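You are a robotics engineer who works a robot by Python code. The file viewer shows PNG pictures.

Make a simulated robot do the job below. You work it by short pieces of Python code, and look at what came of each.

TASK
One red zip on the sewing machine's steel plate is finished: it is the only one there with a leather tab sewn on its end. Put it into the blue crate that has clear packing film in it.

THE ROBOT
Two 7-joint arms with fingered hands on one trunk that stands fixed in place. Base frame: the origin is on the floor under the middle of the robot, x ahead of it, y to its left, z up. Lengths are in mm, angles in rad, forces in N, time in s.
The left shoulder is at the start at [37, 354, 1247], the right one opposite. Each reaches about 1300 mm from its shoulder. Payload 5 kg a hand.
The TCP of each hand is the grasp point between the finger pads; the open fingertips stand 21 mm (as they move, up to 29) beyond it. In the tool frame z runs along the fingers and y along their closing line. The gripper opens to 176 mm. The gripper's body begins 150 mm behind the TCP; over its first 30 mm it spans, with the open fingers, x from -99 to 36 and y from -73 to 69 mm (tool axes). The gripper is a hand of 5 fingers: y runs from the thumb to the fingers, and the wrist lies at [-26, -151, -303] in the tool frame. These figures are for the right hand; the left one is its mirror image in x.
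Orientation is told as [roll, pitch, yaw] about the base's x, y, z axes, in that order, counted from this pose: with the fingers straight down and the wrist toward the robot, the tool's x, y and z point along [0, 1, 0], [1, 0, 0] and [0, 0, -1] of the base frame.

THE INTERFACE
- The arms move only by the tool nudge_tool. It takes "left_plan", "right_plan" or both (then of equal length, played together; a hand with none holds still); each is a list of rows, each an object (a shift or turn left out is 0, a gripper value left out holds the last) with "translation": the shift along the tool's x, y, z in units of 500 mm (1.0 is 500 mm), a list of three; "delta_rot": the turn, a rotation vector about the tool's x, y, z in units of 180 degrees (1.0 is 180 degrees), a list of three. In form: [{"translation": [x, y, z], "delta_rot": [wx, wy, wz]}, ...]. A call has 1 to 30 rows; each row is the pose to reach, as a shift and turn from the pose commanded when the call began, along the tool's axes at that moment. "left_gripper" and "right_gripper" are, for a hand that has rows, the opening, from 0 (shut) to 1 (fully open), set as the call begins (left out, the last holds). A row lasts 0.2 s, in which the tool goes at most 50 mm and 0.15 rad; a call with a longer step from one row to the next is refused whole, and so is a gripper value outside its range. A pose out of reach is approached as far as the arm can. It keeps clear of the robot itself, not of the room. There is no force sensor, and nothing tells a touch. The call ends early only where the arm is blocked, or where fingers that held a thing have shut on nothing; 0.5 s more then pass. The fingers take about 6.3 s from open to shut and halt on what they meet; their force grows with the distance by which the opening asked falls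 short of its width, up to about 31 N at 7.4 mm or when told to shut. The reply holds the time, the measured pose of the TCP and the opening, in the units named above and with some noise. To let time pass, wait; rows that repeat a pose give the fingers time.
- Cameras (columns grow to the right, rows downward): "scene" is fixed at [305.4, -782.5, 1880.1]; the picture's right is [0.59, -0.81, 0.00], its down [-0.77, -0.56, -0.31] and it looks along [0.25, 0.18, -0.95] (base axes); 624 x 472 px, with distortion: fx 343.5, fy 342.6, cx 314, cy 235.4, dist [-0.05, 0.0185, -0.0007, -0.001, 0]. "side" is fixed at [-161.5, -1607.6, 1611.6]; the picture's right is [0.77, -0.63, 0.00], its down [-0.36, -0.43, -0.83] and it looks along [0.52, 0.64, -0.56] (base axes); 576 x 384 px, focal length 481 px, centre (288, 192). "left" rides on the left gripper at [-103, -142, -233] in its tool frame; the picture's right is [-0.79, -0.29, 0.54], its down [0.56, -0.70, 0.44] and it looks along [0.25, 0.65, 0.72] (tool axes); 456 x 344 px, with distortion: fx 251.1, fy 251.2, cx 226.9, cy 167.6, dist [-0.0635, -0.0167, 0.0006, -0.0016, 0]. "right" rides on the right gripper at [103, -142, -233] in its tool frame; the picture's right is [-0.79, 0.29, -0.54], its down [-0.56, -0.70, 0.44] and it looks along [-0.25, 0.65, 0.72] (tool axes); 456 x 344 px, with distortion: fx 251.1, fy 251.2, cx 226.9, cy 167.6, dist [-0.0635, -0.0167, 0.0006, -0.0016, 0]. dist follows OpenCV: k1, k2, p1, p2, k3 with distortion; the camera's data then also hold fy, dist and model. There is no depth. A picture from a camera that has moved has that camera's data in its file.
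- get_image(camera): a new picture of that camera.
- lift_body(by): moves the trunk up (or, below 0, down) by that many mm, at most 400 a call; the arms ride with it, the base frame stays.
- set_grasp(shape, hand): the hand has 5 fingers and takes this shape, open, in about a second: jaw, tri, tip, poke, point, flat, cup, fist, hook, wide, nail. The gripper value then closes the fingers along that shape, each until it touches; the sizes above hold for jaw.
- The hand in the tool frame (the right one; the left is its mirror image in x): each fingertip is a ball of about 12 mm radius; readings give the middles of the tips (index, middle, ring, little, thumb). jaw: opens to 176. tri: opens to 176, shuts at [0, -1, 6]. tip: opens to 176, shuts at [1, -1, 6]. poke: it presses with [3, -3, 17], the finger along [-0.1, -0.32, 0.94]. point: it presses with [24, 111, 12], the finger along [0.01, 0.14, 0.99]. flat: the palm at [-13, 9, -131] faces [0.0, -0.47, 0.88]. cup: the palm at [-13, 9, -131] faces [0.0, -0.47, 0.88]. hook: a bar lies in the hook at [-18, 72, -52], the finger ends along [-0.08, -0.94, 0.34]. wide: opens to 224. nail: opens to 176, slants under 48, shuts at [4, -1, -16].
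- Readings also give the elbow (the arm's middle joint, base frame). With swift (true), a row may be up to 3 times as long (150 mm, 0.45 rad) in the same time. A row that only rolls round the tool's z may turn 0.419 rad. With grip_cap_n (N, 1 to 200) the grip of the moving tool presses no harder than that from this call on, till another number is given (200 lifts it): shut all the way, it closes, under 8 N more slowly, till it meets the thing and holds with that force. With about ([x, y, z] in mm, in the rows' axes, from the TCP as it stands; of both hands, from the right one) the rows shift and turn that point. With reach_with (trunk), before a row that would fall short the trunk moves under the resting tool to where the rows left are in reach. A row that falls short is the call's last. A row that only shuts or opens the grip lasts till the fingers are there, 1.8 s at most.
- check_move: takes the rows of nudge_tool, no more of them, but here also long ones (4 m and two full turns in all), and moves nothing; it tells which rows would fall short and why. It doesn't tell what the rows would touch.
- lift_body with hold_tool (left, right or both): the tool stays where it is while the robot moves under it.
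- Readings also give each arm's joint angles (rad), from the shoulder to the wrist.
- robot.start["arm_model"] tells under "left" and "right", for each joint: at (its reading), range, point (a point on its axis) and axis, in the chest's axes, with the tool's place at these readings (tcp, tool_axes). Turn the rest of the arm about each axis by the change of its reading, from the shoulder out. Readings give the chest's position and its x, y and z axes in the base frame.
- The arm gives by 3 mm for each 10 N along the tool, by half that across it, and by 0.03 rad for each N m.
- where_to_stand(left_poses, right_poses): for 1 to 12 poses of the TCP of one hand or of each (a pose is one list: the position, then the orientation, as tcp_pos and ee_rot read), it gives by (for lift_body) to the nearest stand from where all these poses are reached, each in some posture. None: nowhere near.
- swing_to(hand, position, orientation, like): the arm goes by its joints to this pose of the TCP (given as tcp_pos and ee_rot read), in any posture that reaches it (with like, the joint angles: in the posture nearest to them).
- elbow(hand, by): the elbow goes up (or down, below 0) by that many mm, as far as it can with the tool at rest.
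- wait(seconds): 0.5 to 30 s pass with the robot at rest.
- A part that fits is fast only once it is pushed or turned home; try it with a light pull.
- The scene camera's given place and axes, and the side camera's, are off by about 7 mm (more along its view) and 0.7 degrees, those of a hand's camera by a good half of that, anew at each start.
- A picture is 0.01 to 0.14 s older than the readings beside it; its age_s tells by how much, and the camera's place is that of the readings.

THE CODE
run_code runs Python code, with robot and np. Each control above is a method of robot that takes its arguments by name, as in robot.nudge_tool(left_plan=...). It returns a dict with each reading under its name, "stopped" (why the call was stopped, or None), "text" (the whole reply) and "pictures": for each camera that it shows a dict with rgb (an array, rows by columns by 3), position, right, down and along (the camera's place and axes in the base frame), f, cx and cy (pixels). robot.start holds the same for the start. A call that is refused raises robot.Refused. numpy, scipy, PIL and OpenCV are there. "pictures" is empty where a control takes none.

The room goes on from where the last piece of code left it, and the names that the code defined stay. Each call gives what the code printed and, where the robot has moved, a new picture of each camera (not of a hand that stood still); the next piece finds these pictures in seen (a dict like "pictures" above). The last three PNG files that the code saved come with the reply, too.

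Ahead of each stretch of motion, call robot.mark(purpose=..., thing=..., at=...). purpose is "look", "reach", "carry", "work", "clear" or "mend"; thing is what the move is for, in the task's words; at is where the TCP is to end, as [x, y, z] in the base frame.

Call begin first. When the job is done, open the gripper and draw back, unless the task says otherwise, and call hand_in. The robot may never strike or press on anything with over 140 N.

Request:
begin()

```text
The code runs in /workdir/runs/start0.
t: 0.0
left_tcp_pos: [763.7, -32.3, 1046.6]
left_ee_rot: [0.001, 0.001, 0.0]
left_grip_width: 175.8
left_shape: jaw
left_fingertips: [[-10.5, 100.2, 6.1], [18.6, 100.2, 7.0], [48.2, 100.9, -0.6], [74.7, 98.0, -31.6], [0.3, -101.3, 3.3]]
left_joint angles: [1.215, 0.021, -0.84, 1.751, 0.417, -2.04, 0.97]
left_elbow: [505.4, 337.5, 1063.4]
right_tcp_pos: [463.8, -581.2, 1007.2]
right_ee_rot: [0.003, 0.0, -0.003]
right_grip_width: 175.6
right_shape: jaw
right_fingertips: [[10.3, 99.9, 5.4], [-19.3, 100.8, 7.4], [-47.6, 101.3, -0.1], [-74.3, 97.2, -31.9], [0.4, -101.0, 3.7]]
right_joint angles: [0.311, 2.534, -0.656, 2.515, 1.134, -0.183, 1.166]
right_elbow: [-29.2, -657.8, 1638.5]
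trunk travel left (down, up): [-406.0, 395.0]
chest position: [33.6, -0.5, 1247.3]
chest axes: [[0.9967, 0.0, -0.0815], [0.0, 1.0, 0.0], [0.0815, 0.0, 0.9967]]
at 0 s; pictures: scene, right, left, side
```

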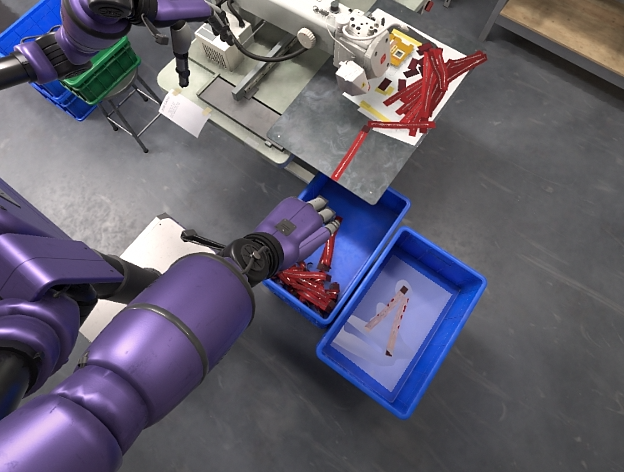

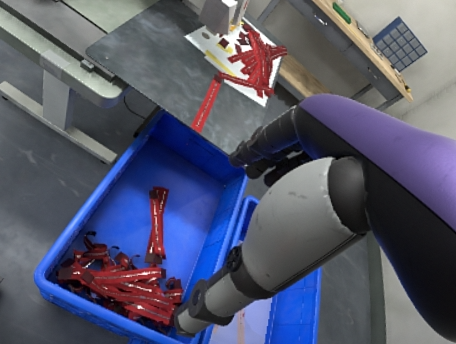

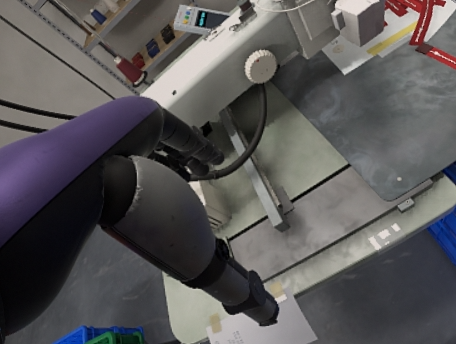

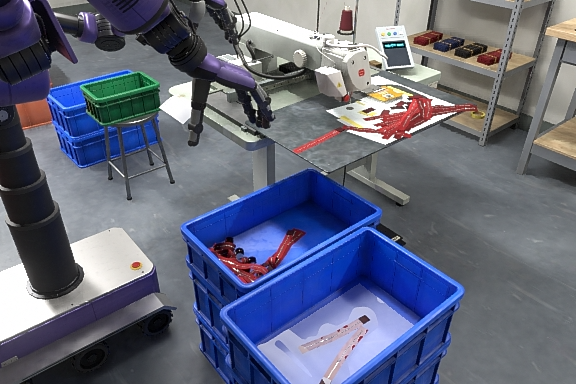

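```python
from PIL import Image
import cv2
print(robot.start.keys())
P=robot.start['pictures']
for k,v in P.items():
    print(k,{a:(b if a!='rgb' else b.shape) for a,b in v.items()})
def crop(p,box,s,name):
    im=Image.fromarray(p['rgb']).crop(box)
    im=im.resize((im.width*s,im.height*s),Image.BICUBIC); im.save(name)
crop(P['scene'],(310,90,450,210),8,'a.png')
crop(P['side'],(270,90,430,190),7,'b.png')
crop(P['right'],(170,20,300,150),8,'c.png')
print(robot.start['arm_model'])
```

```text
dict_keys(['stopped', 'text', 't', 'left_tcp_pos', 'left_ee_rot', 'left_grip_width', 'left_shape', 'left_fingertips', 'left_joint angles', 'left_elbow', 'right_tcp_pos', 'right_ee_rot', 'right_grip_width', 'right_shape', 'right_fingertips', 'right_joint angles', 'right_elbow', 'trunk travel left (down, up)', 'chest position', 'chest axes', 'pictures', 'arm_model'])
scene {'position': array([ 305.4, -782.5, 1880.1]), 'right': array([ 0.5864, -0.81  ,  0.    ]), 'down': array([-0.7707, -0.5579, -0.3081]), 'along': array([ 0.2495,  0.1806, -0.9514]), 'f': 343.5, 'cx': 314.0, 'cy': 235.4, 'fy': 342.6, 'dist': array([-0.05  ,  0.0185, -0.0007, -0.001 ,  0.    ]), 'model': 'radial', 'age_s': 0.124, 'rgb': (472, 624, 3)}
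right {'position': array([ 322.1, -476.2, 1240.4]), 'right': array([ 0.2871, -0.7921,  0.5388]), 'down': array([-0.7021, -0.5566, -0.444 ]), 'along': array([ 0.6515, -0.2508, -0.7159]), 'f': 251.1, 'cx': 226.9, 'cy': 167.6, 'fy': 251.2, 'dist': array([-0.0635, -0.0167,  0.0006, -0.0016,  0.    ]), 'model': 'radial', 'age_s': 0.04, 'rgb': (344, 456, 3)}
left {'position': array([ 621.1, -136. , 1281.2]), 'right': array([-0.2869, -0.7914, -0.5398]), 'down': array([-0.702 ,  0.5571, -0.4437]), 'along': array([ 0.6519,  0.2516, -0.7154]), 'f': 251.1, 'cx': 226.9, 'cy': 167.6, 'fy': 251.2, 'dist': array([-0.0635, -0.0167,  0.0006, -0.0016,  0.    ]), 'model': 'radial', 'age_s': 0.029, 'rgb': (344, 456, 3)}
side {'position': array([ -161.5, -1607.6,  1611.6]), 'right': array([ 0.7736, -0.6336,  0.    ]), 'down': array([-0.3557, -0.4343, -0.8275]), 'along': array([ 0.5244,  0.6402, -0.5614]), 'f': 481.3, 'cx': 288.0, 'cy': 192.0, 'age_s': 0.065, 'rgb': (384, 576, 3)}
{'left': {'at': [1.21423, 0.02094, -0.83933, 1.75074, 0.41696, -2.04012, 0.97093], 'range': [[-1.15192, 2.96706], [-0.40143, 2.56563], [-2.56563, 2.56563], [0.03491, 2.51327], [-2.86234, 2.86234], [-2.00713, 2.00713], [-3.00197, 3.00197]], 'point': [[2.2, 268.4, -0.5], [2.2, 354.2, -0.6], [143.2, 357.3, -50.8], [481.1, 337.3, -145.2], [526.5, 224.7, -53.8], [547.4, -5.8, 157.4], [584.5, -5.9, 116.8]], 'axis': [[0.0, -1.0, 0.0], [0.3357, 0.0, 0.942], [-0.9418, -0.021, 0.3356], [-0.2366, -0.6679, -0.7057], [-0.0665, 0.7357, -0.674], [-0.6089, -0.565, -0.5567], [-0.6749, 0.0003, 0.7379]], 'slides': [False, False, False, False, False, False, False], 'tcp': [726.2, -32.2, -129.6], 'tool_axes': [[-0.0003, 1.0, -0.0007], [0.9955, 0.0004, 0.0949], [0.0949, -0.0007, -0.9955]]}, 'right': {'at': [0.31067, 2.53422, -0.65659, 2.51554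, 1.13499, -0.18309, 1.16518], 'range': [[-1.15192, 2.96706], [-0.40143, 2.56563], [-2.56563, 2.56563], [0.03491, 2.51327], [-2.86234, 2.86234], [-2.00713, 2.00713], [-3.00197, 3.00197]], 'point': [[2.2, -268.3, -0.5], [2.2, -354.1, -0.5], [-37.1, -439.5, 116.0], [-97.0, -657.4, 385.1], [28.8, -659.7, 299.9], [253.6, -606.9, 88.1], [290.8, -606.8, 47.6]], 'axis': [[0.0, -1.0, 0.0], [-0.9477, 0.0, -0.3193], [-0.2622, -0.5707, 0.7782], [0.4342, 0.6504, 0.6233], [0.7175, 0.1687, -0.6759], [0.6771, -0.3969, 0.6197], [0.6756, 0.0016, -0.7372]], 'slides': [False, False, False, False, False, False, False], 'tcp': [432.7, -579.9, -198.6], 'tool_axes': [[0.0008, 1.0, 0.0028], [0.9954, -0.0011, 0.0959], [0.0959, 0.0028, -0.9954]]}}
at 0 s; pictures: a.png, b.png, c.png
```

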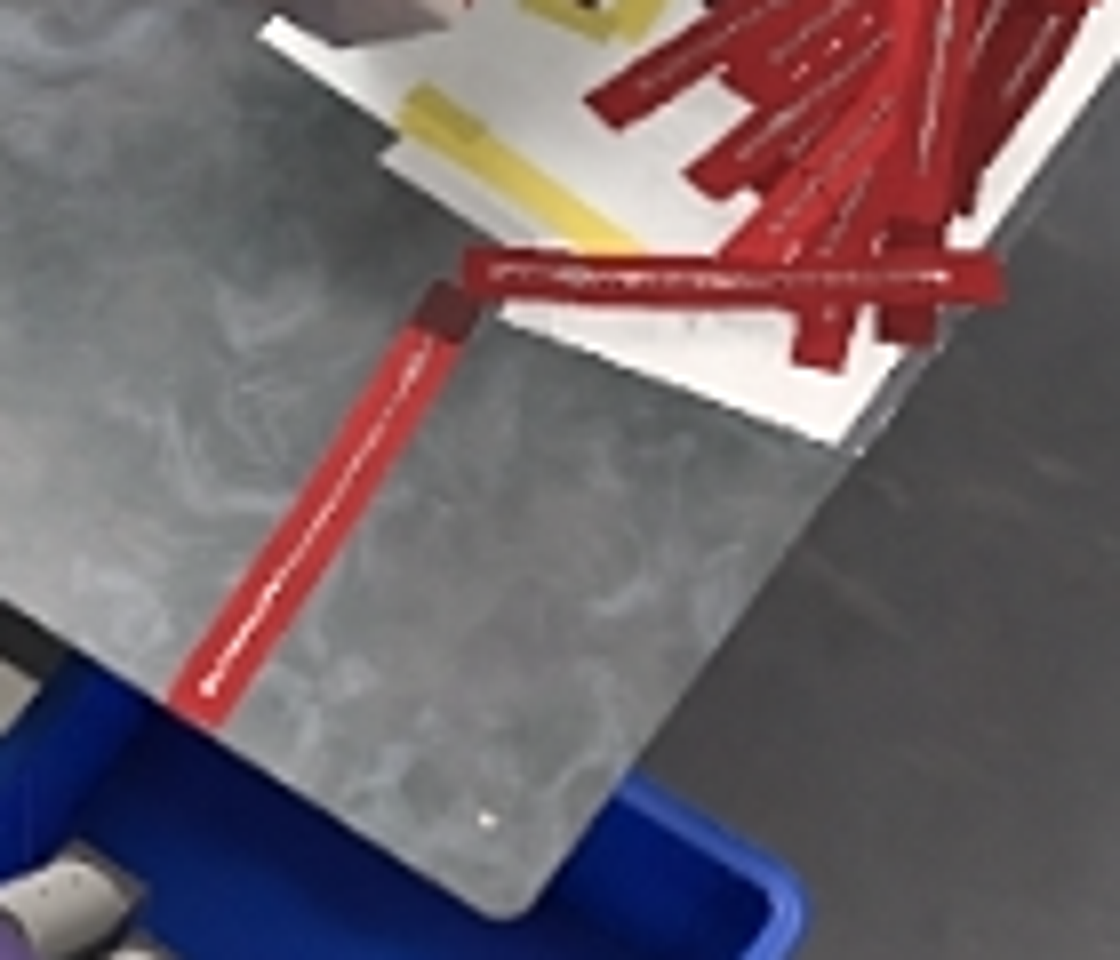

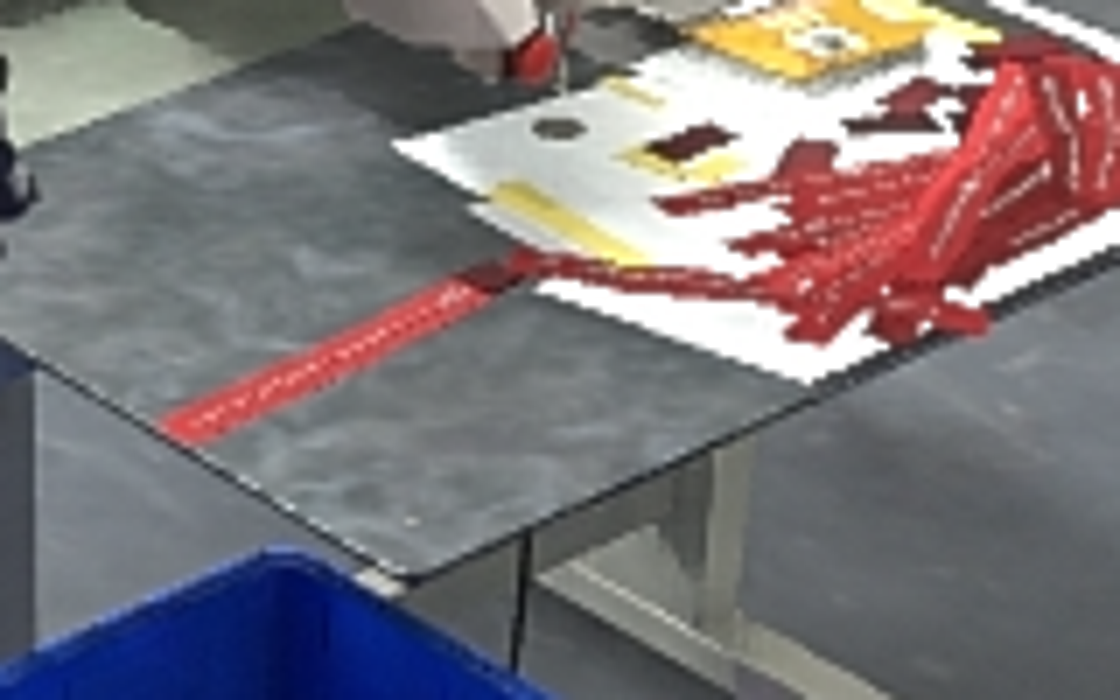

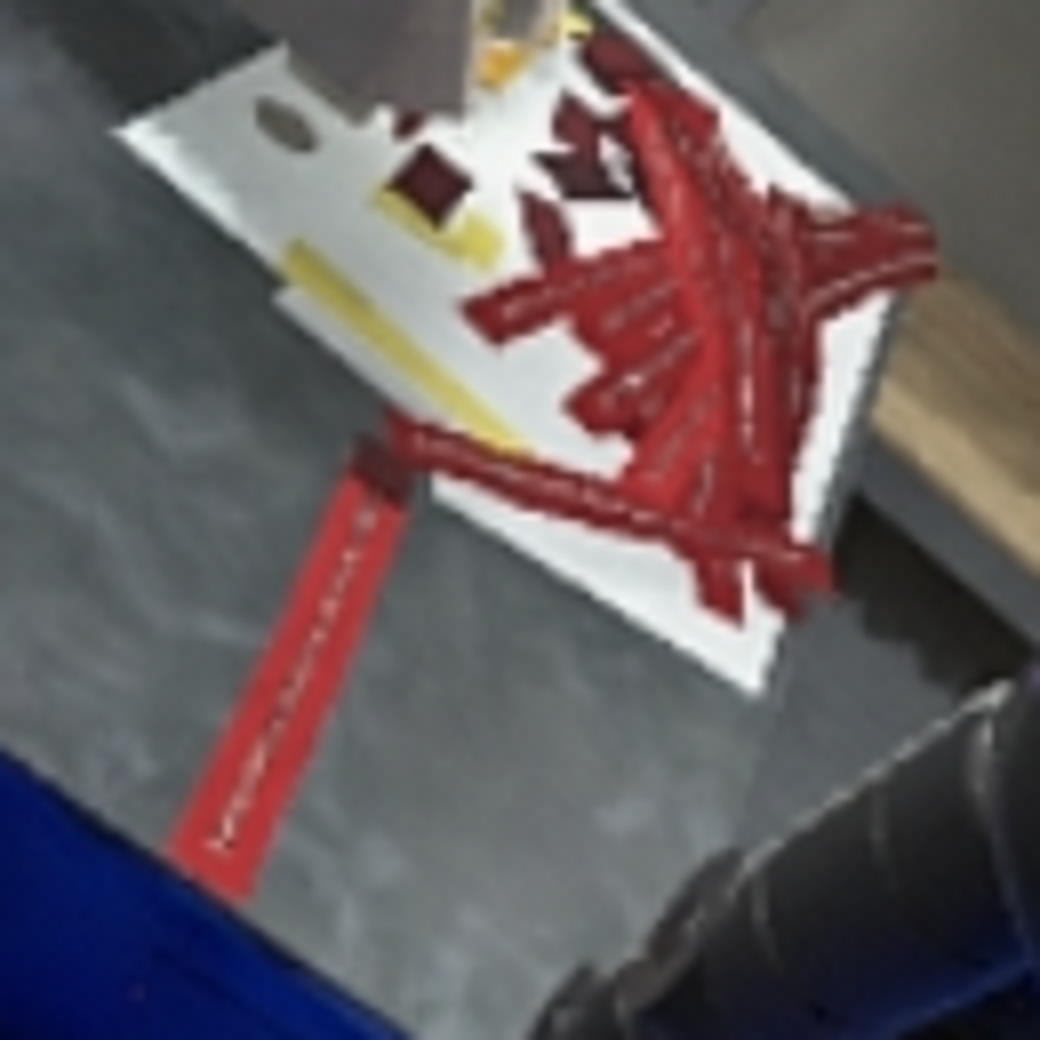

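```python
def ray(p,u,v):
    fx=p['f'];fy=p.get('fy',fx)
    K=np.array([[fx,0,p['cx']],[0,fy,p['cy']],[0,0,1.]])
    d=np.array(p.get('dist',np.zeros(5)),float)
    x,y=cv2.undistortPoints(np.array([[[u,v]]],float),K,d)[0,0]
    r=x*np.array(p['right'])+y*np.array(p['down'])+np.array(p['along'])
    return np.array(p['position'],float),r/np.linalg.norm(r)
def proj(p,X):
    fx=p['f'];fy=p.get('fy',fx)
    K=np.array([[fx,0,p['cx']],[0,fy,p['cy']],[0,0,1.]])
    d=np.array(p.get('dist',np.zeros(5)),float)
    X=np.atleast_2d(np.array(X,float))-p['position']
    C=X@np.array([p['right'],p['down'],p['along']]).T
    return cv2.projectPoints(C,np.zeros(3),np.zeros(3),K,d)[0][:,0]
def tri(*obs):
    A=np.zeros((3,3));b=np.zeros(3);R=[]
    for p,u,v in obs:
        o,r=ray(p,u,v);M=np.eye(3)-np.outer(r,r);A+=M;b+=M@o;R.append((o,M))
    X=np.linalg.solve(A,b)
    return X.round(1),[round(float(np.linalg.norm(M@(X-o))),1) for o,M in R]
def onz(p,u,v,z):
    o,r=ray(p,u,v);return (o+r*(z-o[2])/r[2]).round(1)
S=lambda x,y:(P['scene'],310+x/8-.5,90+y/8-.5)
D=lambda x,y:(P['side'],270+x/7-.5,90+y/7-.5)
Rr=lambda x,y:(P['right'],170+x/8-.5,20+y/8-.5)
pts={'endL':(S(166,703),D(157,425),Rr(166,855)),'endR':(S(217,732),D(190,447),Rr(247,905)),
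'tabmid':(S(447,313),D(490,277),Rr(385,470)),
'paper1':(S(262,32),D(393,146),Rr(113,131)),'paper2':(S(836,444),D(808,381),Rr(760,692)),'paper3':(S(380,158),D(470,209),Rr(275,295))}
for k,o in pts.items():
    print(k,tri(*o),tri(*o[:2]),tri(o[0],o[2]),tri(*o[1:]))
print('dot',tri(S(487,820),D(411,521)))
print('corner',tri(S(508,918),D(412,578)))
crop(P['scene'],(250,160,510,430),4,'a.png')
crop(P['side'],(170,150,480,384),4,'b.png')
crop(P['left'],(300,0,456,230),5,'c.png')
```

```text
endL (array([ 778.5, -497.9,  799. ]), [15.9, 10.5, 10.5]) (array([ 785. , -492.1,  798.1]), [12.2, 12.2]) (array([ 804. , -497.7,  768.6]), [8.9, 8.9]) (array([ 760.1, -502.4,  806.4]), [1.4, 1.4])
endR (array([ 777.8, -525.7,  801.2]), [17.0, 11.7, 10.3]) (array([ 786.2, -517.4,  796.8]), [13.1, 13.1]) (array([ 800.7, -527.3,  776.4]), [10.2, 10.2]) (array([ 758.6, -530.5,  808.5]), [0.2, 0.2])
tabmid (array([1018.6, -487.5,  800.5]), [15.4, 11.5, 9.9]) (array([1023.7, -482.5,  801.2]), [12.5, 12.5]) (array([1049.9, -487.7,  775.1]), [7.2, 7.2]) (array([ 996.3, -492.5,  807. ]), [1.6, 1.6])
paper1 (array([1105.5, -322.8,  791.7]), [16.8, 13.8, 9.7]) (array([1106.3, -321.5,  797. ]), [14.5, 14.5]) (array([1149.1, -314.7,  758.1]), [3.9, 3.9]) (array([1076.5, -332. ,  801.2]), [2.2, 2.2])
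paper2 (array([1064.4, -668.5,  800.1]), [15.6, 11.1, 9.3]) (array([1071.6, -663.2,  798.5]), [12.5, 12.5]) (array([1090.2, -674.5,  781.8]), [8.6, 8.6]) (array([1045.1, -670.1,  803.8]), [0.6, 0.6])
paper3 (array([1077.1, -412.8,  794.7]), [14.9, 11.8, 9.3]) (array([1081.3, -408.3,  796.1]), [12.5, 12.5]) (array([1111.1, -410. ,  768.6]), [6.0, 6.0]) (array([1052.7, -419.7,  802.2]), [1.5, 1.5])
dot (array([ 821.1, -636.4,  796.6]), [12.1, 12.1])
corner (array([ 790.7, -668.6,  791.9]), [11.2, 11.2])
at 0 s; pictures: a.png, b.png, c.png
```

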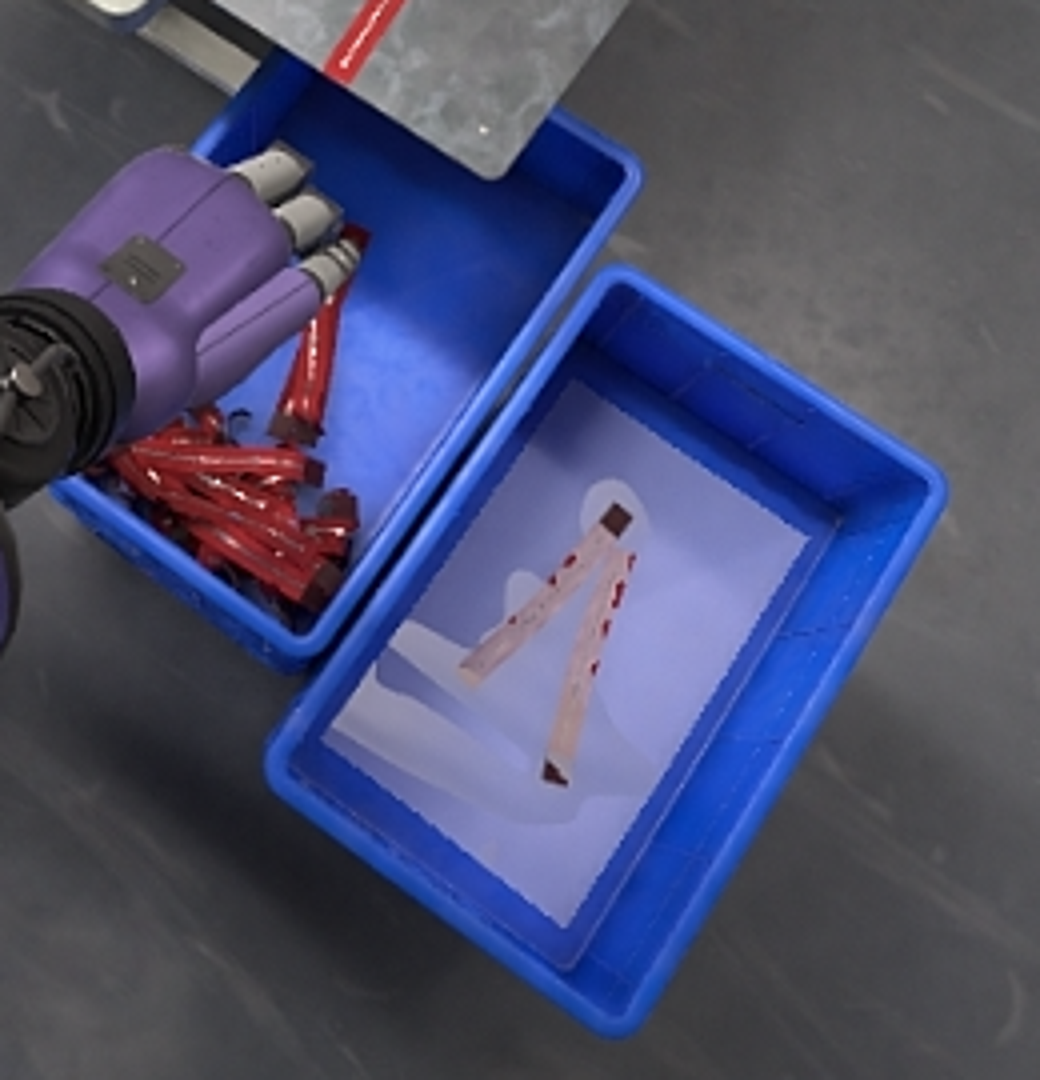

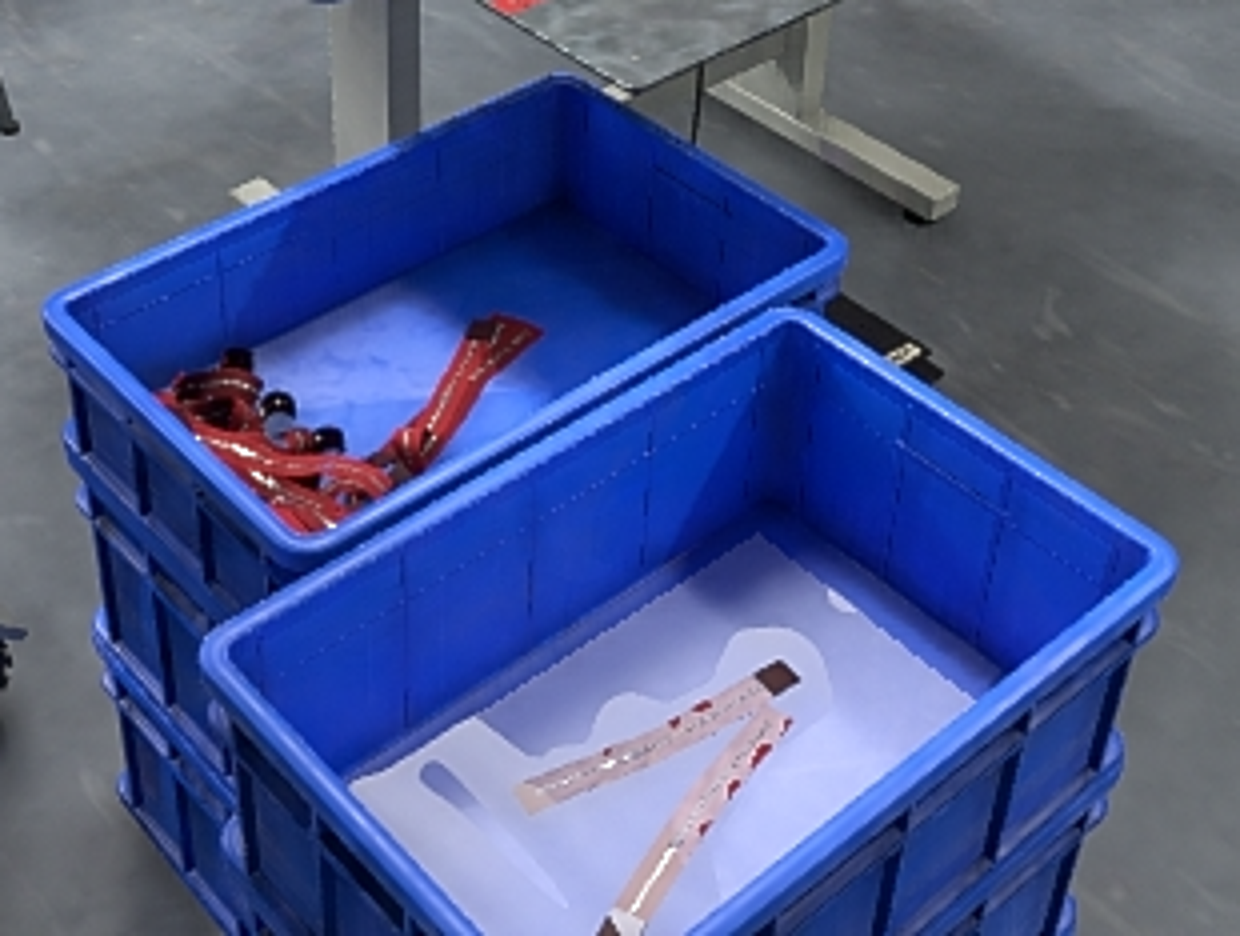

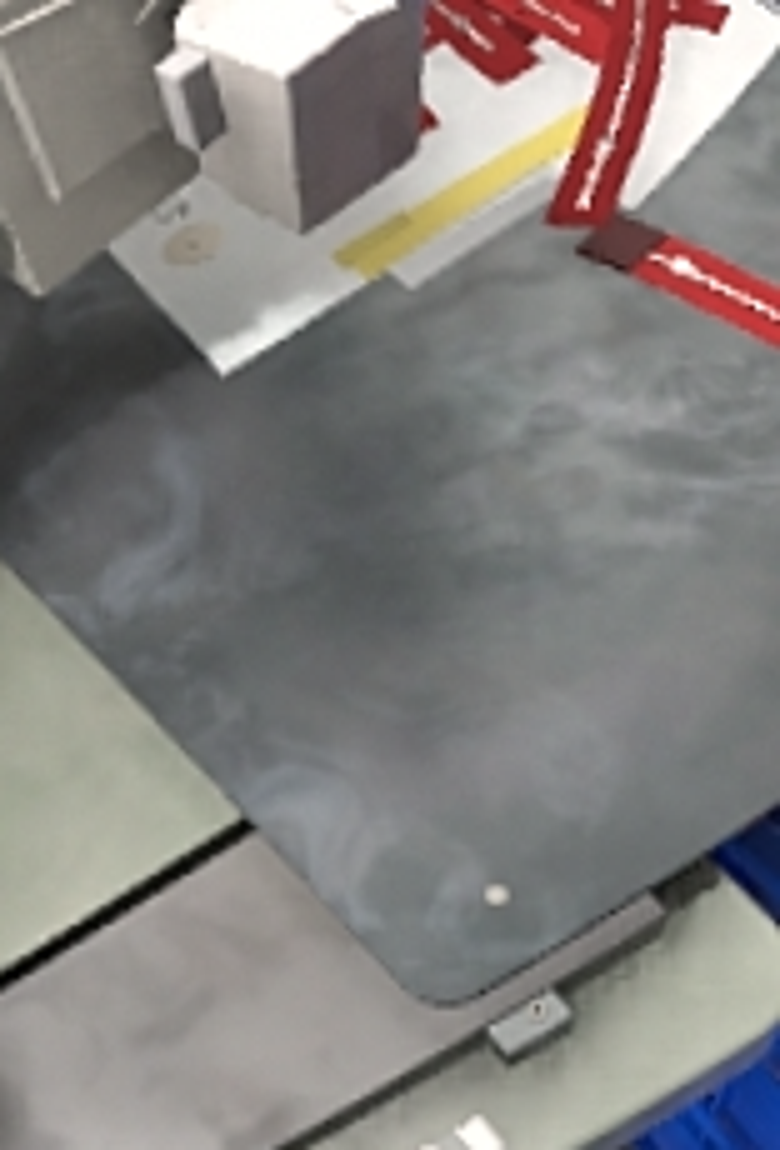

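```python
def avg(cam,n=5):
    ims=[robot.get_image(camera=cam)['pictures'][cam] for i in range(n)]
    p=dict(ims[0]); p['rgb']=np.mean([i['rgb'].astype(float) for i in ims],0).round().astype(np.uint8)
    for k in ['position','right','down','along']: p[k]=np.mean([i[k] for i in ims],0)
    return p
A={c:avg(c) for c in ['scene','side','right','left']}
for c in A: print(c,A[c]['position'],A[c]['along'])
from PIL import ImageDraw
def gcrop(p,box,s,name,step=10,marks=None):
    im=Image.fromarray(p['rgb']).crop(box)
    im=im.resize((im.width*s,im.height*s),Image.BICUBIC)
    d=ImageDraw.Draw(im)
    if marks is not None:
        for u,v in marks:
            x=(u+.5-box[0])*s;y=(v+.5-box[1])*s
            d.line([x-6,y,x+6,y],fill=(0,255,0));d.line([x,y-6,x,y+6],fill=(0,255,0))
    im.save(name)
gcrop(A['scene'],(140,0,500,260),4,'a.png')
gcrop(A['right'],(0,0,456,344),3,'b.png')
gcrop(A['left'],(0,0,456,344),3,'c.png')
```

```text
scene [ 305.4 -782.5 1880.1] [ 0.2495  0.1806 -0.9514]
side [ -161.5 -1607.6  1611.6] [ 0.5244  0.6402 -0.5614]
right [ 322.1 -476.2 1240.4] [ 0.6515 -0.2508 -0.7159]
left [ 621.1 -136.  1281.2] [ 0.6519  0.2516 -0.7154]
at 0 s; pictures: a.png, b.png, c.png
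```

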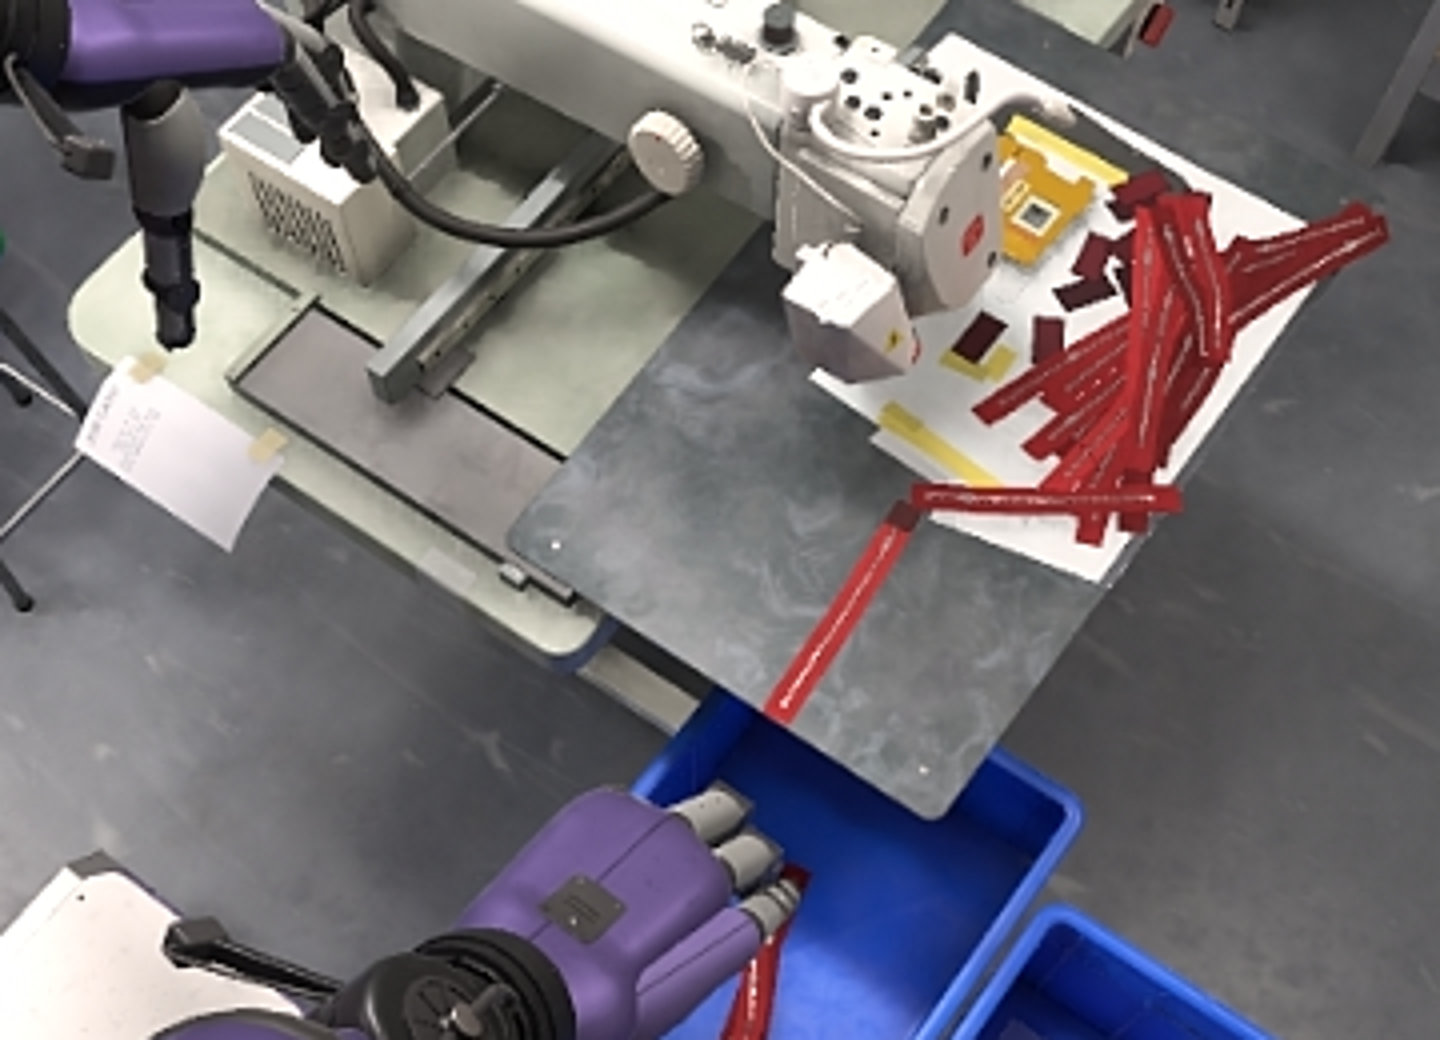

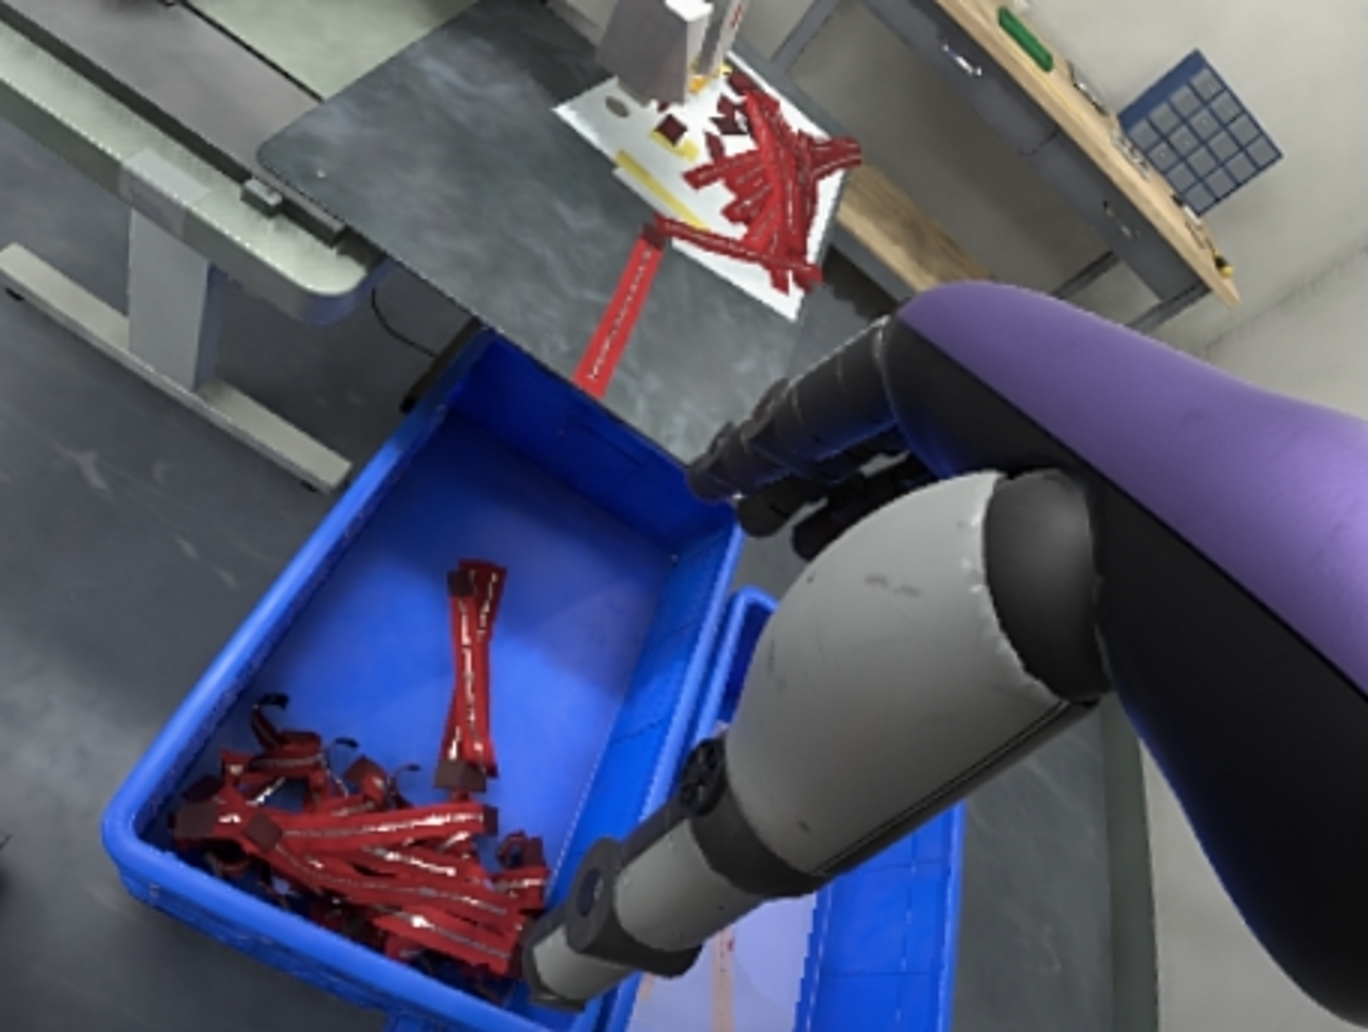

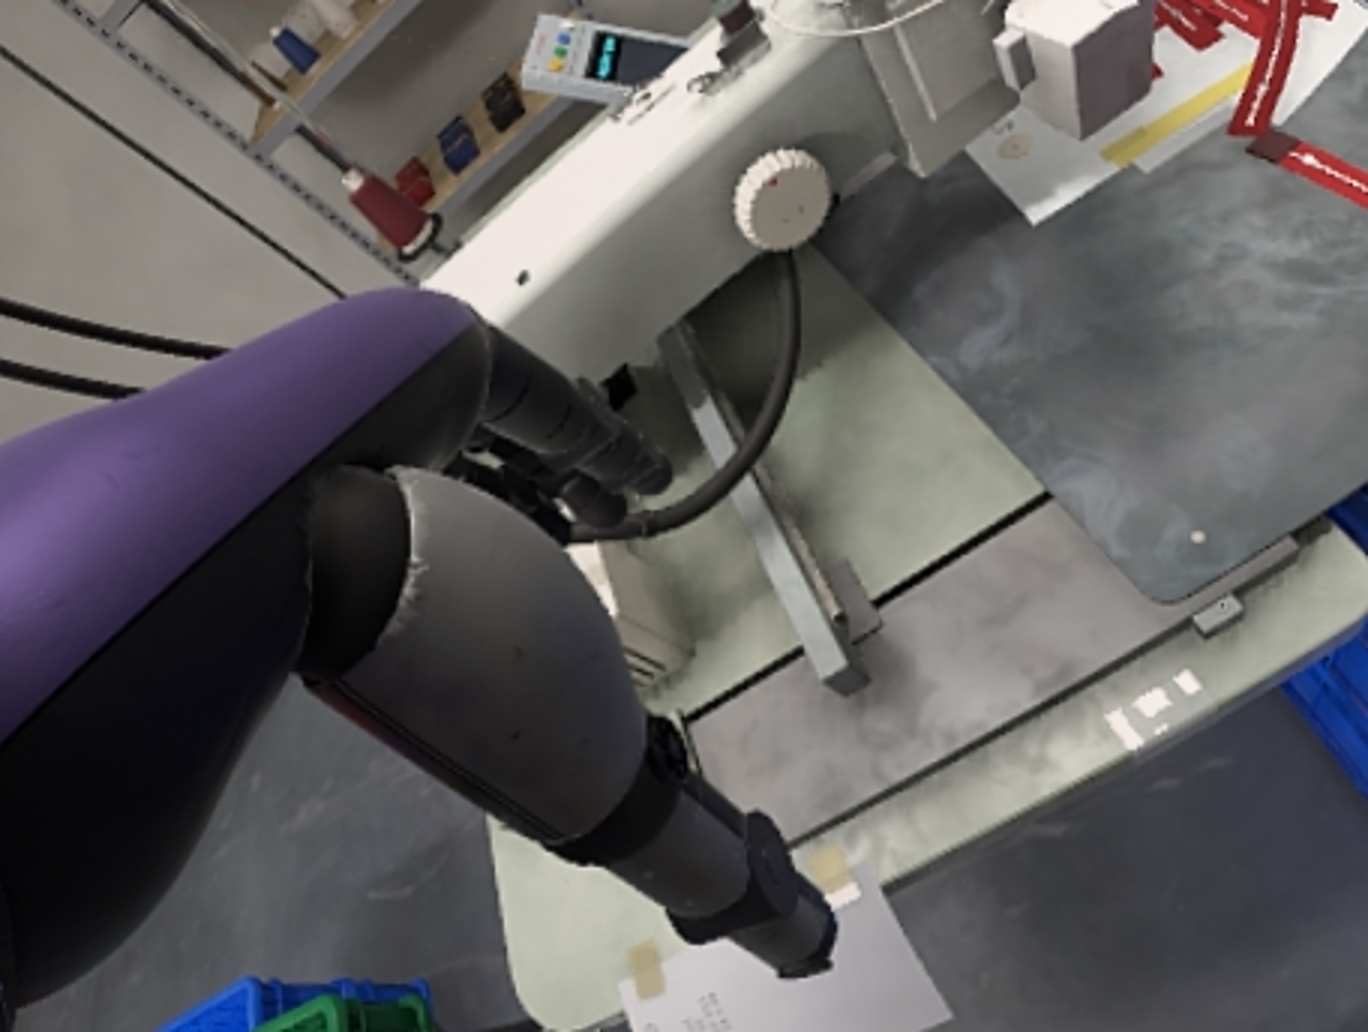

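```python
from scipy.spatial.transform import Rotation as Rot
R0=np.array([[0,1,0],[1,0,0],[0,0,-1.]]).T
def Rof(e): return Rot.from_euler('xyz',e).as_matrix()@R0
def eof(R): return Rot.from_matrix(R@R0.T).as_euler('xyz')
st=robot.start
def tips(r,h): return np.array(r[h+'_tcp_pos'])+np.array(r[h+'_fingertips'])@Rof(r[h+'_ee_rot']).T
T=np.vstack([tips(st,'left'),tips(st,'right')]);print(T.round())
gcrop(A['side'],(150,20,490,220),4,'a.png',marks=proj(A['side'],T))
gcrop(A['scene'],(140,0,260,110),8,'b.png',marks=proj(A['scene'],np.vstack([T,A['left']['position']])))
gcrop(A['right'],(150,120,330,344),5,'c.png',marks=proj(A['right'],T[5:]))
```

```text
[[ 864.  -43. 1040.]
 [ 864.  -14. 1040.]
 [ 865.   16. 1047.]
 [ 862.   42. 1078.]
 [ 662.  -32. 1043.]
 [ 564. -571. 1002.]
 [ 565. -601. 1000.]
 [ 565. -629. 1007.]
 [ 561. -656. 1039.]
 [ 363. -580. 1004.]]
at 0 s; pictures: a.png, b.png, c.png
```

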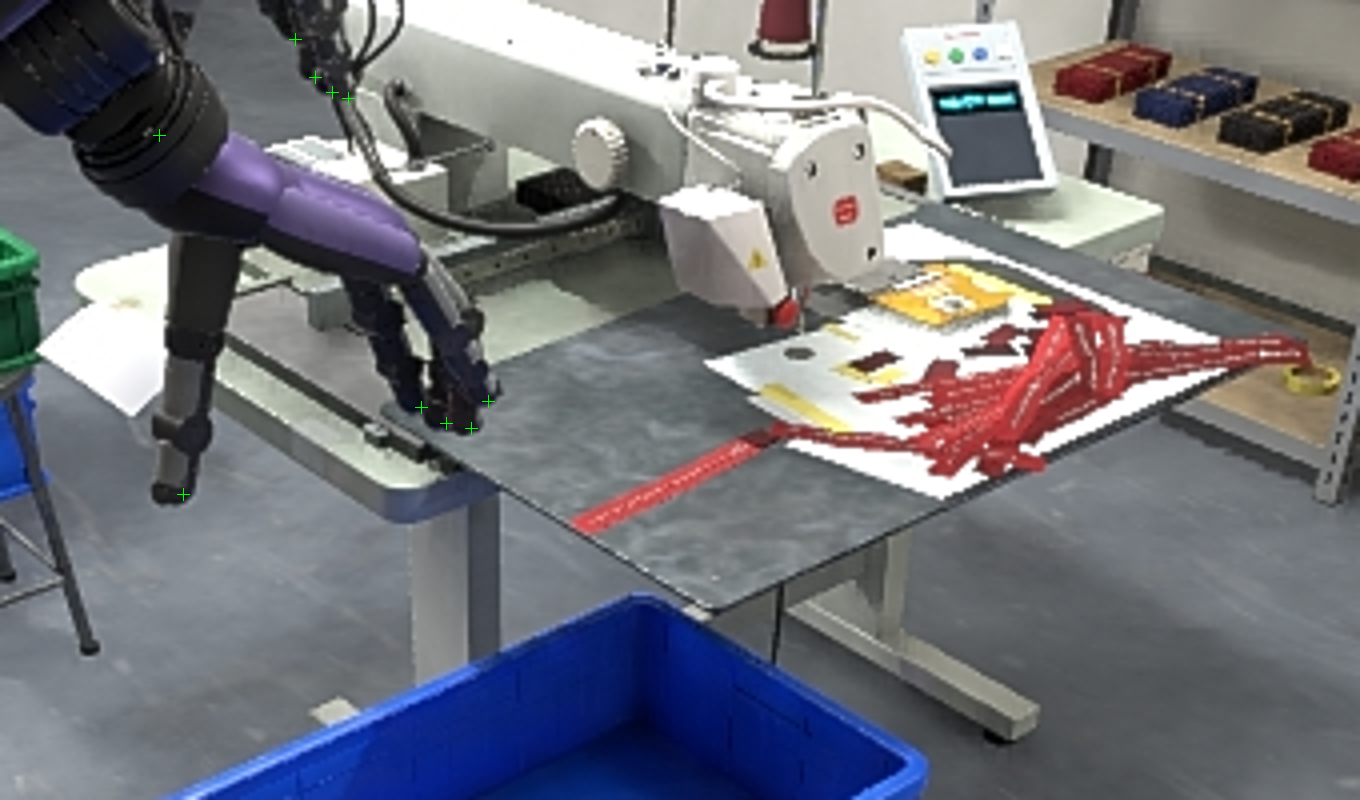

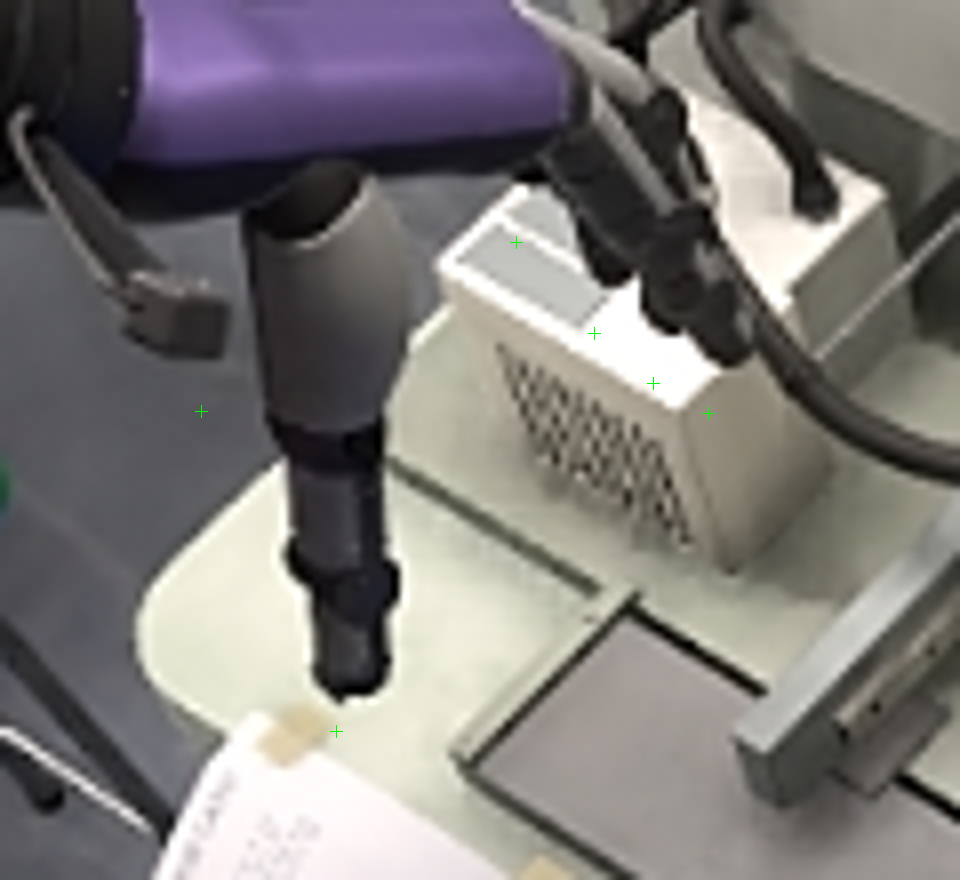

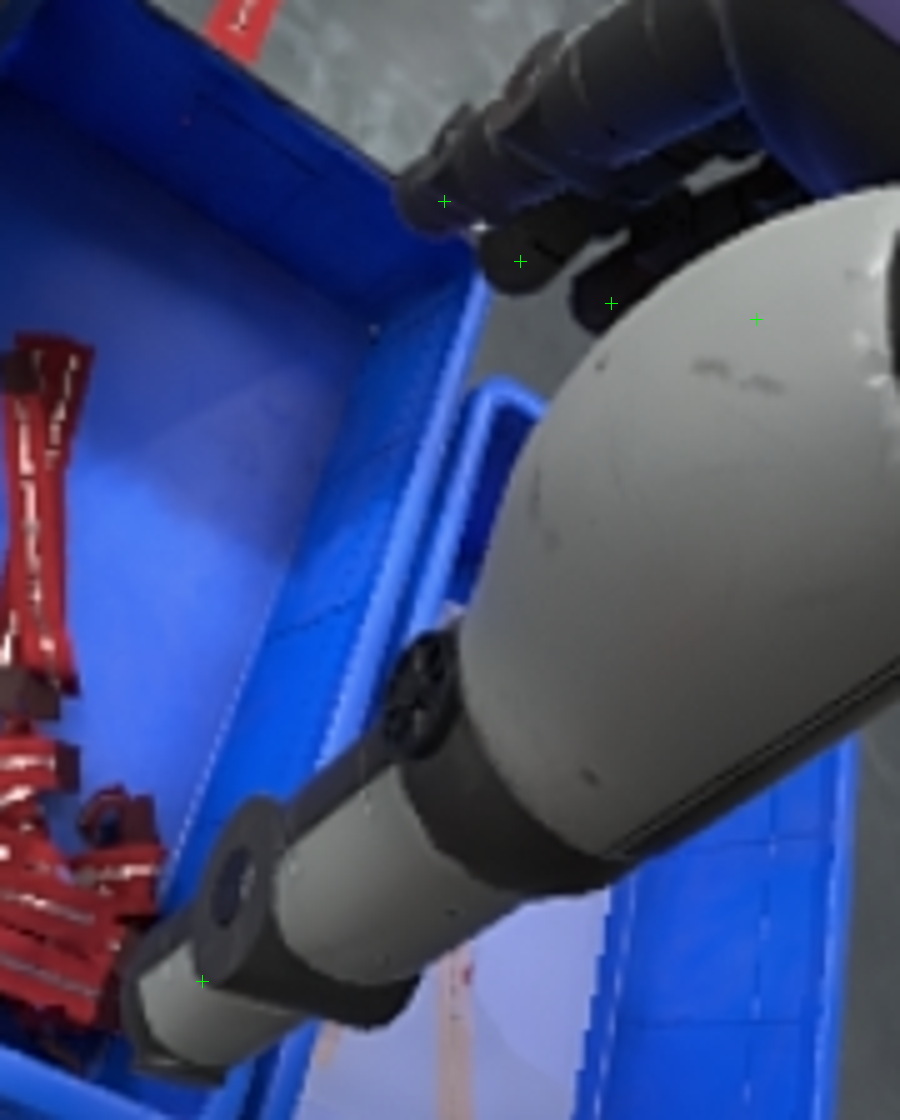

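```python
from scipy.optimize import least_squares
def mk(c,x0,y0,s): return lambda x,y:(c,x0+x/s-.5,y0+y/s-.5)
S8=mk('scene',310,90,8);D7=mk('side',270,90,7);R8=mk('right',170,20,8);L5=mk('left',300,0,5)
S4=mk('scene',140,0,4);R3=mk('right',0,0,3);L3=mk('left',0,0,3);D4=mk('side',150,20,4)
Sc=mk('scene',250,160,4);Dc=mk('side',170,150,4);Sf=mk('scene',140,0,8);Rf=mk('right',150,120,5)
obs={'endL':[S8(166,703),D7(157,425),R8(166,855)],'endR':[S8(217,732),D7(190,447),R8(247,905)],
'tabmid':[S8(447,313),D7(490,277),R8(385,470),L5(622,243)],
'paper1':[S8(260,33),D7(391,146),R8(111,131),L5(222,378)],'paper2':[S8(836,444),D7(808,381),R8(760,692)],
'paper3':[S8(379,158),D7(469,209),R8(274,295),L5(411,290)],
'dotL':[S4(555,545),R3(321,174),L3(1197,537)],'dotR':[S8(487,820),D7(411,521)],
'knob':[S4(657,138),L3(772,181)],'card':[S4(229,551),L3(951,1018),D4(131,415)],
'block':[S4(513,571),R3(262,192),L3(1217,611),D4(376,430)],
'badge':[S4(972,238),D4(846,210)],'s1':[S4(944,216),D4(811,169)],'s2':[S4(987,160),D4(859,150)],'s3':[S4(992,259),D4(871,253)],
'dtab':[S4(979,337),D4(874,361),R8(430,185)],'ctab':[Sc(616,518),Dc(778,677)],'ctab1':[Dc(481,329),R3(460,582)],'ctab2':[Sc(296,428),R3(460,776)],
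'film':[Sc(574,380),Dc(757,534)],'green':[D4(956,55),L3(560,51)],'blue':[D4(980,54),L3(564,38)]}
known=[(T[4],Sf(351,665),1.5),(T[0],Sf(722,335),1.5),(T[1],Sf(668,305),1.5),(T[2],Sf(610,258),1.5),(T[9],D4(174,485),1.5),(T[5],D4(408,396),1.5),(T[7],D4(462,418),1.5),
(T[5],Rf(436,200),2.5),(T[6],Rf(518,258),2.5),(T[7],Rf(607,298),2.5)]
flat=['endL','endR','tabmid','paper1','paper2','paper3','dotL','dotR','dtab']
def corr(p,d):
    q=dict(p);M=np.array([p['right'],p['down'],p['along']]).T
    u,_,vt=np.linalg.svd(M);M=u@vt
    M2=M@Rot.from_rotvec(d[3:]).as_matrix()
    q['position']=p['position']+M@d[:3];q['right'],q['down'],q['along']=M2.T
    return q
views={c:(c,A[c]) for c in A}
cams=['scene','side','right','left']
def BA():
    names=list(obs)
    X0=np.array([tri(*[(views[c][1],u,v) for c,u,v in obs[n]])[0] for n in names])
    def res(x):
        d={c:x[6*i:6*i+6] for i,c in enumerate(cams)};X=x[25:].reshape(-1,3);r=[]
        V={k:corr(p,d[c]) for k,(c,p) in views.items()}
        for c in cams:
            s=1 if c in('scene','side') else .55
            r+=list(d[c][:3]/(np.array([5,5,8])*s))+list(d[c][3:]/(0.009*s))
        for n,Xi in zip(names,X):
            for c,u,v in obs[n]: r+=list((proj(V[c],Xi)[0]-[u,v])/.45)
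            if n in flat: r.append((Xi[2]-x[24])/1.2)
        for Xk,(c,u,v),s in known: r+=list((proj(V[c],Xk)[0]-[u,v])/s)
        return np.array(r)
    o=least_squares(res,np.r_[np.zeros(24),800,X0.ravel()],x_scale='jac',loss='soft_l1',f_scale=2)
    sd=np.sqrt(np.diag(np.linalg.inv(o.jac.T@o.jac)))
    d={c:o.x[6*i:6*i+6] for i,c in enumerate(cams)}
    for c in cams: print(c,d[c][:3].round(1),np.degrees(d[c][3:]).round(2))
    print('z',o.x[24],sd[24],'cost',o.cost,len(o.fun)-len(o.x))
    X=dict(zip(names,o.x[25:].reshape(-1,3)))
    V={k:corr(p,d[c]) for k,(c,p) in views.items()}
    for i,n in enumerate(names): print(n,X[n].round(1),sd[25+3*i:28+3*i].round(1),[round(float(np.linalg.norm(proj(V[c],X[n])[0]-[u,v])),1) for c,u,v in obs[n]])
    return d,X,V,o.x[24]
dc,X,V,zp=BA()
for n,o in {'c_far_left':(Sc(612,272),Dc(790,314)),'c_far_right':(Sc(940,482),Dc(1168,558)),'c_near_left':(Sc(273,772),Dc(212,650)),'c1 far right':(Sc(635,165),Dc(838,243)),'c1 near right':(Sc(305,648),Dc(300,548))}.items():
    print(n,tri(*[(V[c],u,v) for c,u,v in o]))
```

```text
scene [-1.   2.6 -0.8] [-1.11 -0.29 -0.16]
side [1.7 3.3 2.5] [-0.08  0.26 -0.25]
right [0.8 0.3 6.2] [-0.02  0.21  0.44]
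left [ 0.   2.  -3.8] [-0.28  0.24  0.05]
z 800.2902016355667 2.8523735078282715 cost 15.296138612379782 78
endL [ 767.5 -507.4  800.2] [2.6 1.8 2.9] [0.3, 0.2, 0.2]
endR [ 768.  -534.9  800.9] [2.6 1.8 2.9] [0.2, 0.5, 0.4]
tabmid [1003.6 -498.7  801.5] [3.3 2.1 3. ] [0.2, 0.3, 0.2, 0.2]
paper1 [1080.3 -339.3  799.3] [3.6 2.3 3.1] [0.5, 0.2, 0.2, 0.3]
paper2 [1050.4 -677.1  800.4] [3.8 2.3 3. ] [0.1, 0.1, 0.0]
paper3 [1055.5 -426.6  800. ] [3.5 2.2 3. ] [0.1, 0.5, 0.3, 0.3]
dotL [ 793.4 -260.1  800. ] [2.5 2.  2.9] [0.2, 0.3, 0.2]
dotR [ 802.7 -651.3  800.2] [3.  2.3 3. ] [0.1, 0.1]
knob [1066.9 -178.7  992.5] [4.  2.4 3.3] [0.1, 0.1]
card [631.5  17.9 742.8] [2.5 3.2 4.6] [0.1, 0.1, 0.1]
block [ 752.8 -241.7  790.2] [2.5 2.  3.1] [0.2, 0.4, 0.4, 0.2]
badge [1156.7 -439.5  967.6] [4.8 3.1 3.8] [0.3, 0.3]
s1 [1120.8 -425.4 1011.1] [4.6 3.  3.6] [0.0, 0.0]
s2 [1186.9 -423.4 1014.6] [5.  3.1 3.7] [0.1, 0.1]
s3 [1190.7 -447.6  920.3] [5.1 3.1 4. ] [0.1, 0.1]
dtab [1213.9 -446.   800.3] [4.5 2.6 3.1] [0.1, 0.2, 0.3]
ctab [ 687.1 -967.1  420.8] [4.3 3.6 5.8] [0.0, 0.0]
ctab1 [ 734.1 -540.3  481. ] [3.6 2.6 4.9] [0.1, 0.1]
ctab2 [ 557.1 -639.4  467.2] [3.7 2.6 9.6] [0.2, 0.1]
film [ 787.2 -848.9  423.4] [4.4 3.4 5.8] [0.1, 0.1]
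green [1713.4  -99.3  936.4] [8.8 4.6 4.5] [0.1, 0.1]
blue [1741.3 -113.2  936.3] [9.  4.6 4.5] [0.2, 0.2]
c_far_left (array([ 837.7, -813.1,  615.6]), [1.0, 1.0])
c_far_right (array([  842.7, -1172.4,   615.6]), [0.2, 0.2])
c_near_left (array([ 269.6, -818.2,  617.1]), [0.5, 0.5])
c1 far right (array([ 945.7, -771.4,  615.2]), [0.7, 0.7])
c1 near right (array([ 371.3, -778. ,  616.1]), [1.0, 1.0])
at 0 s; pictures: none, as the robot has not moved
```

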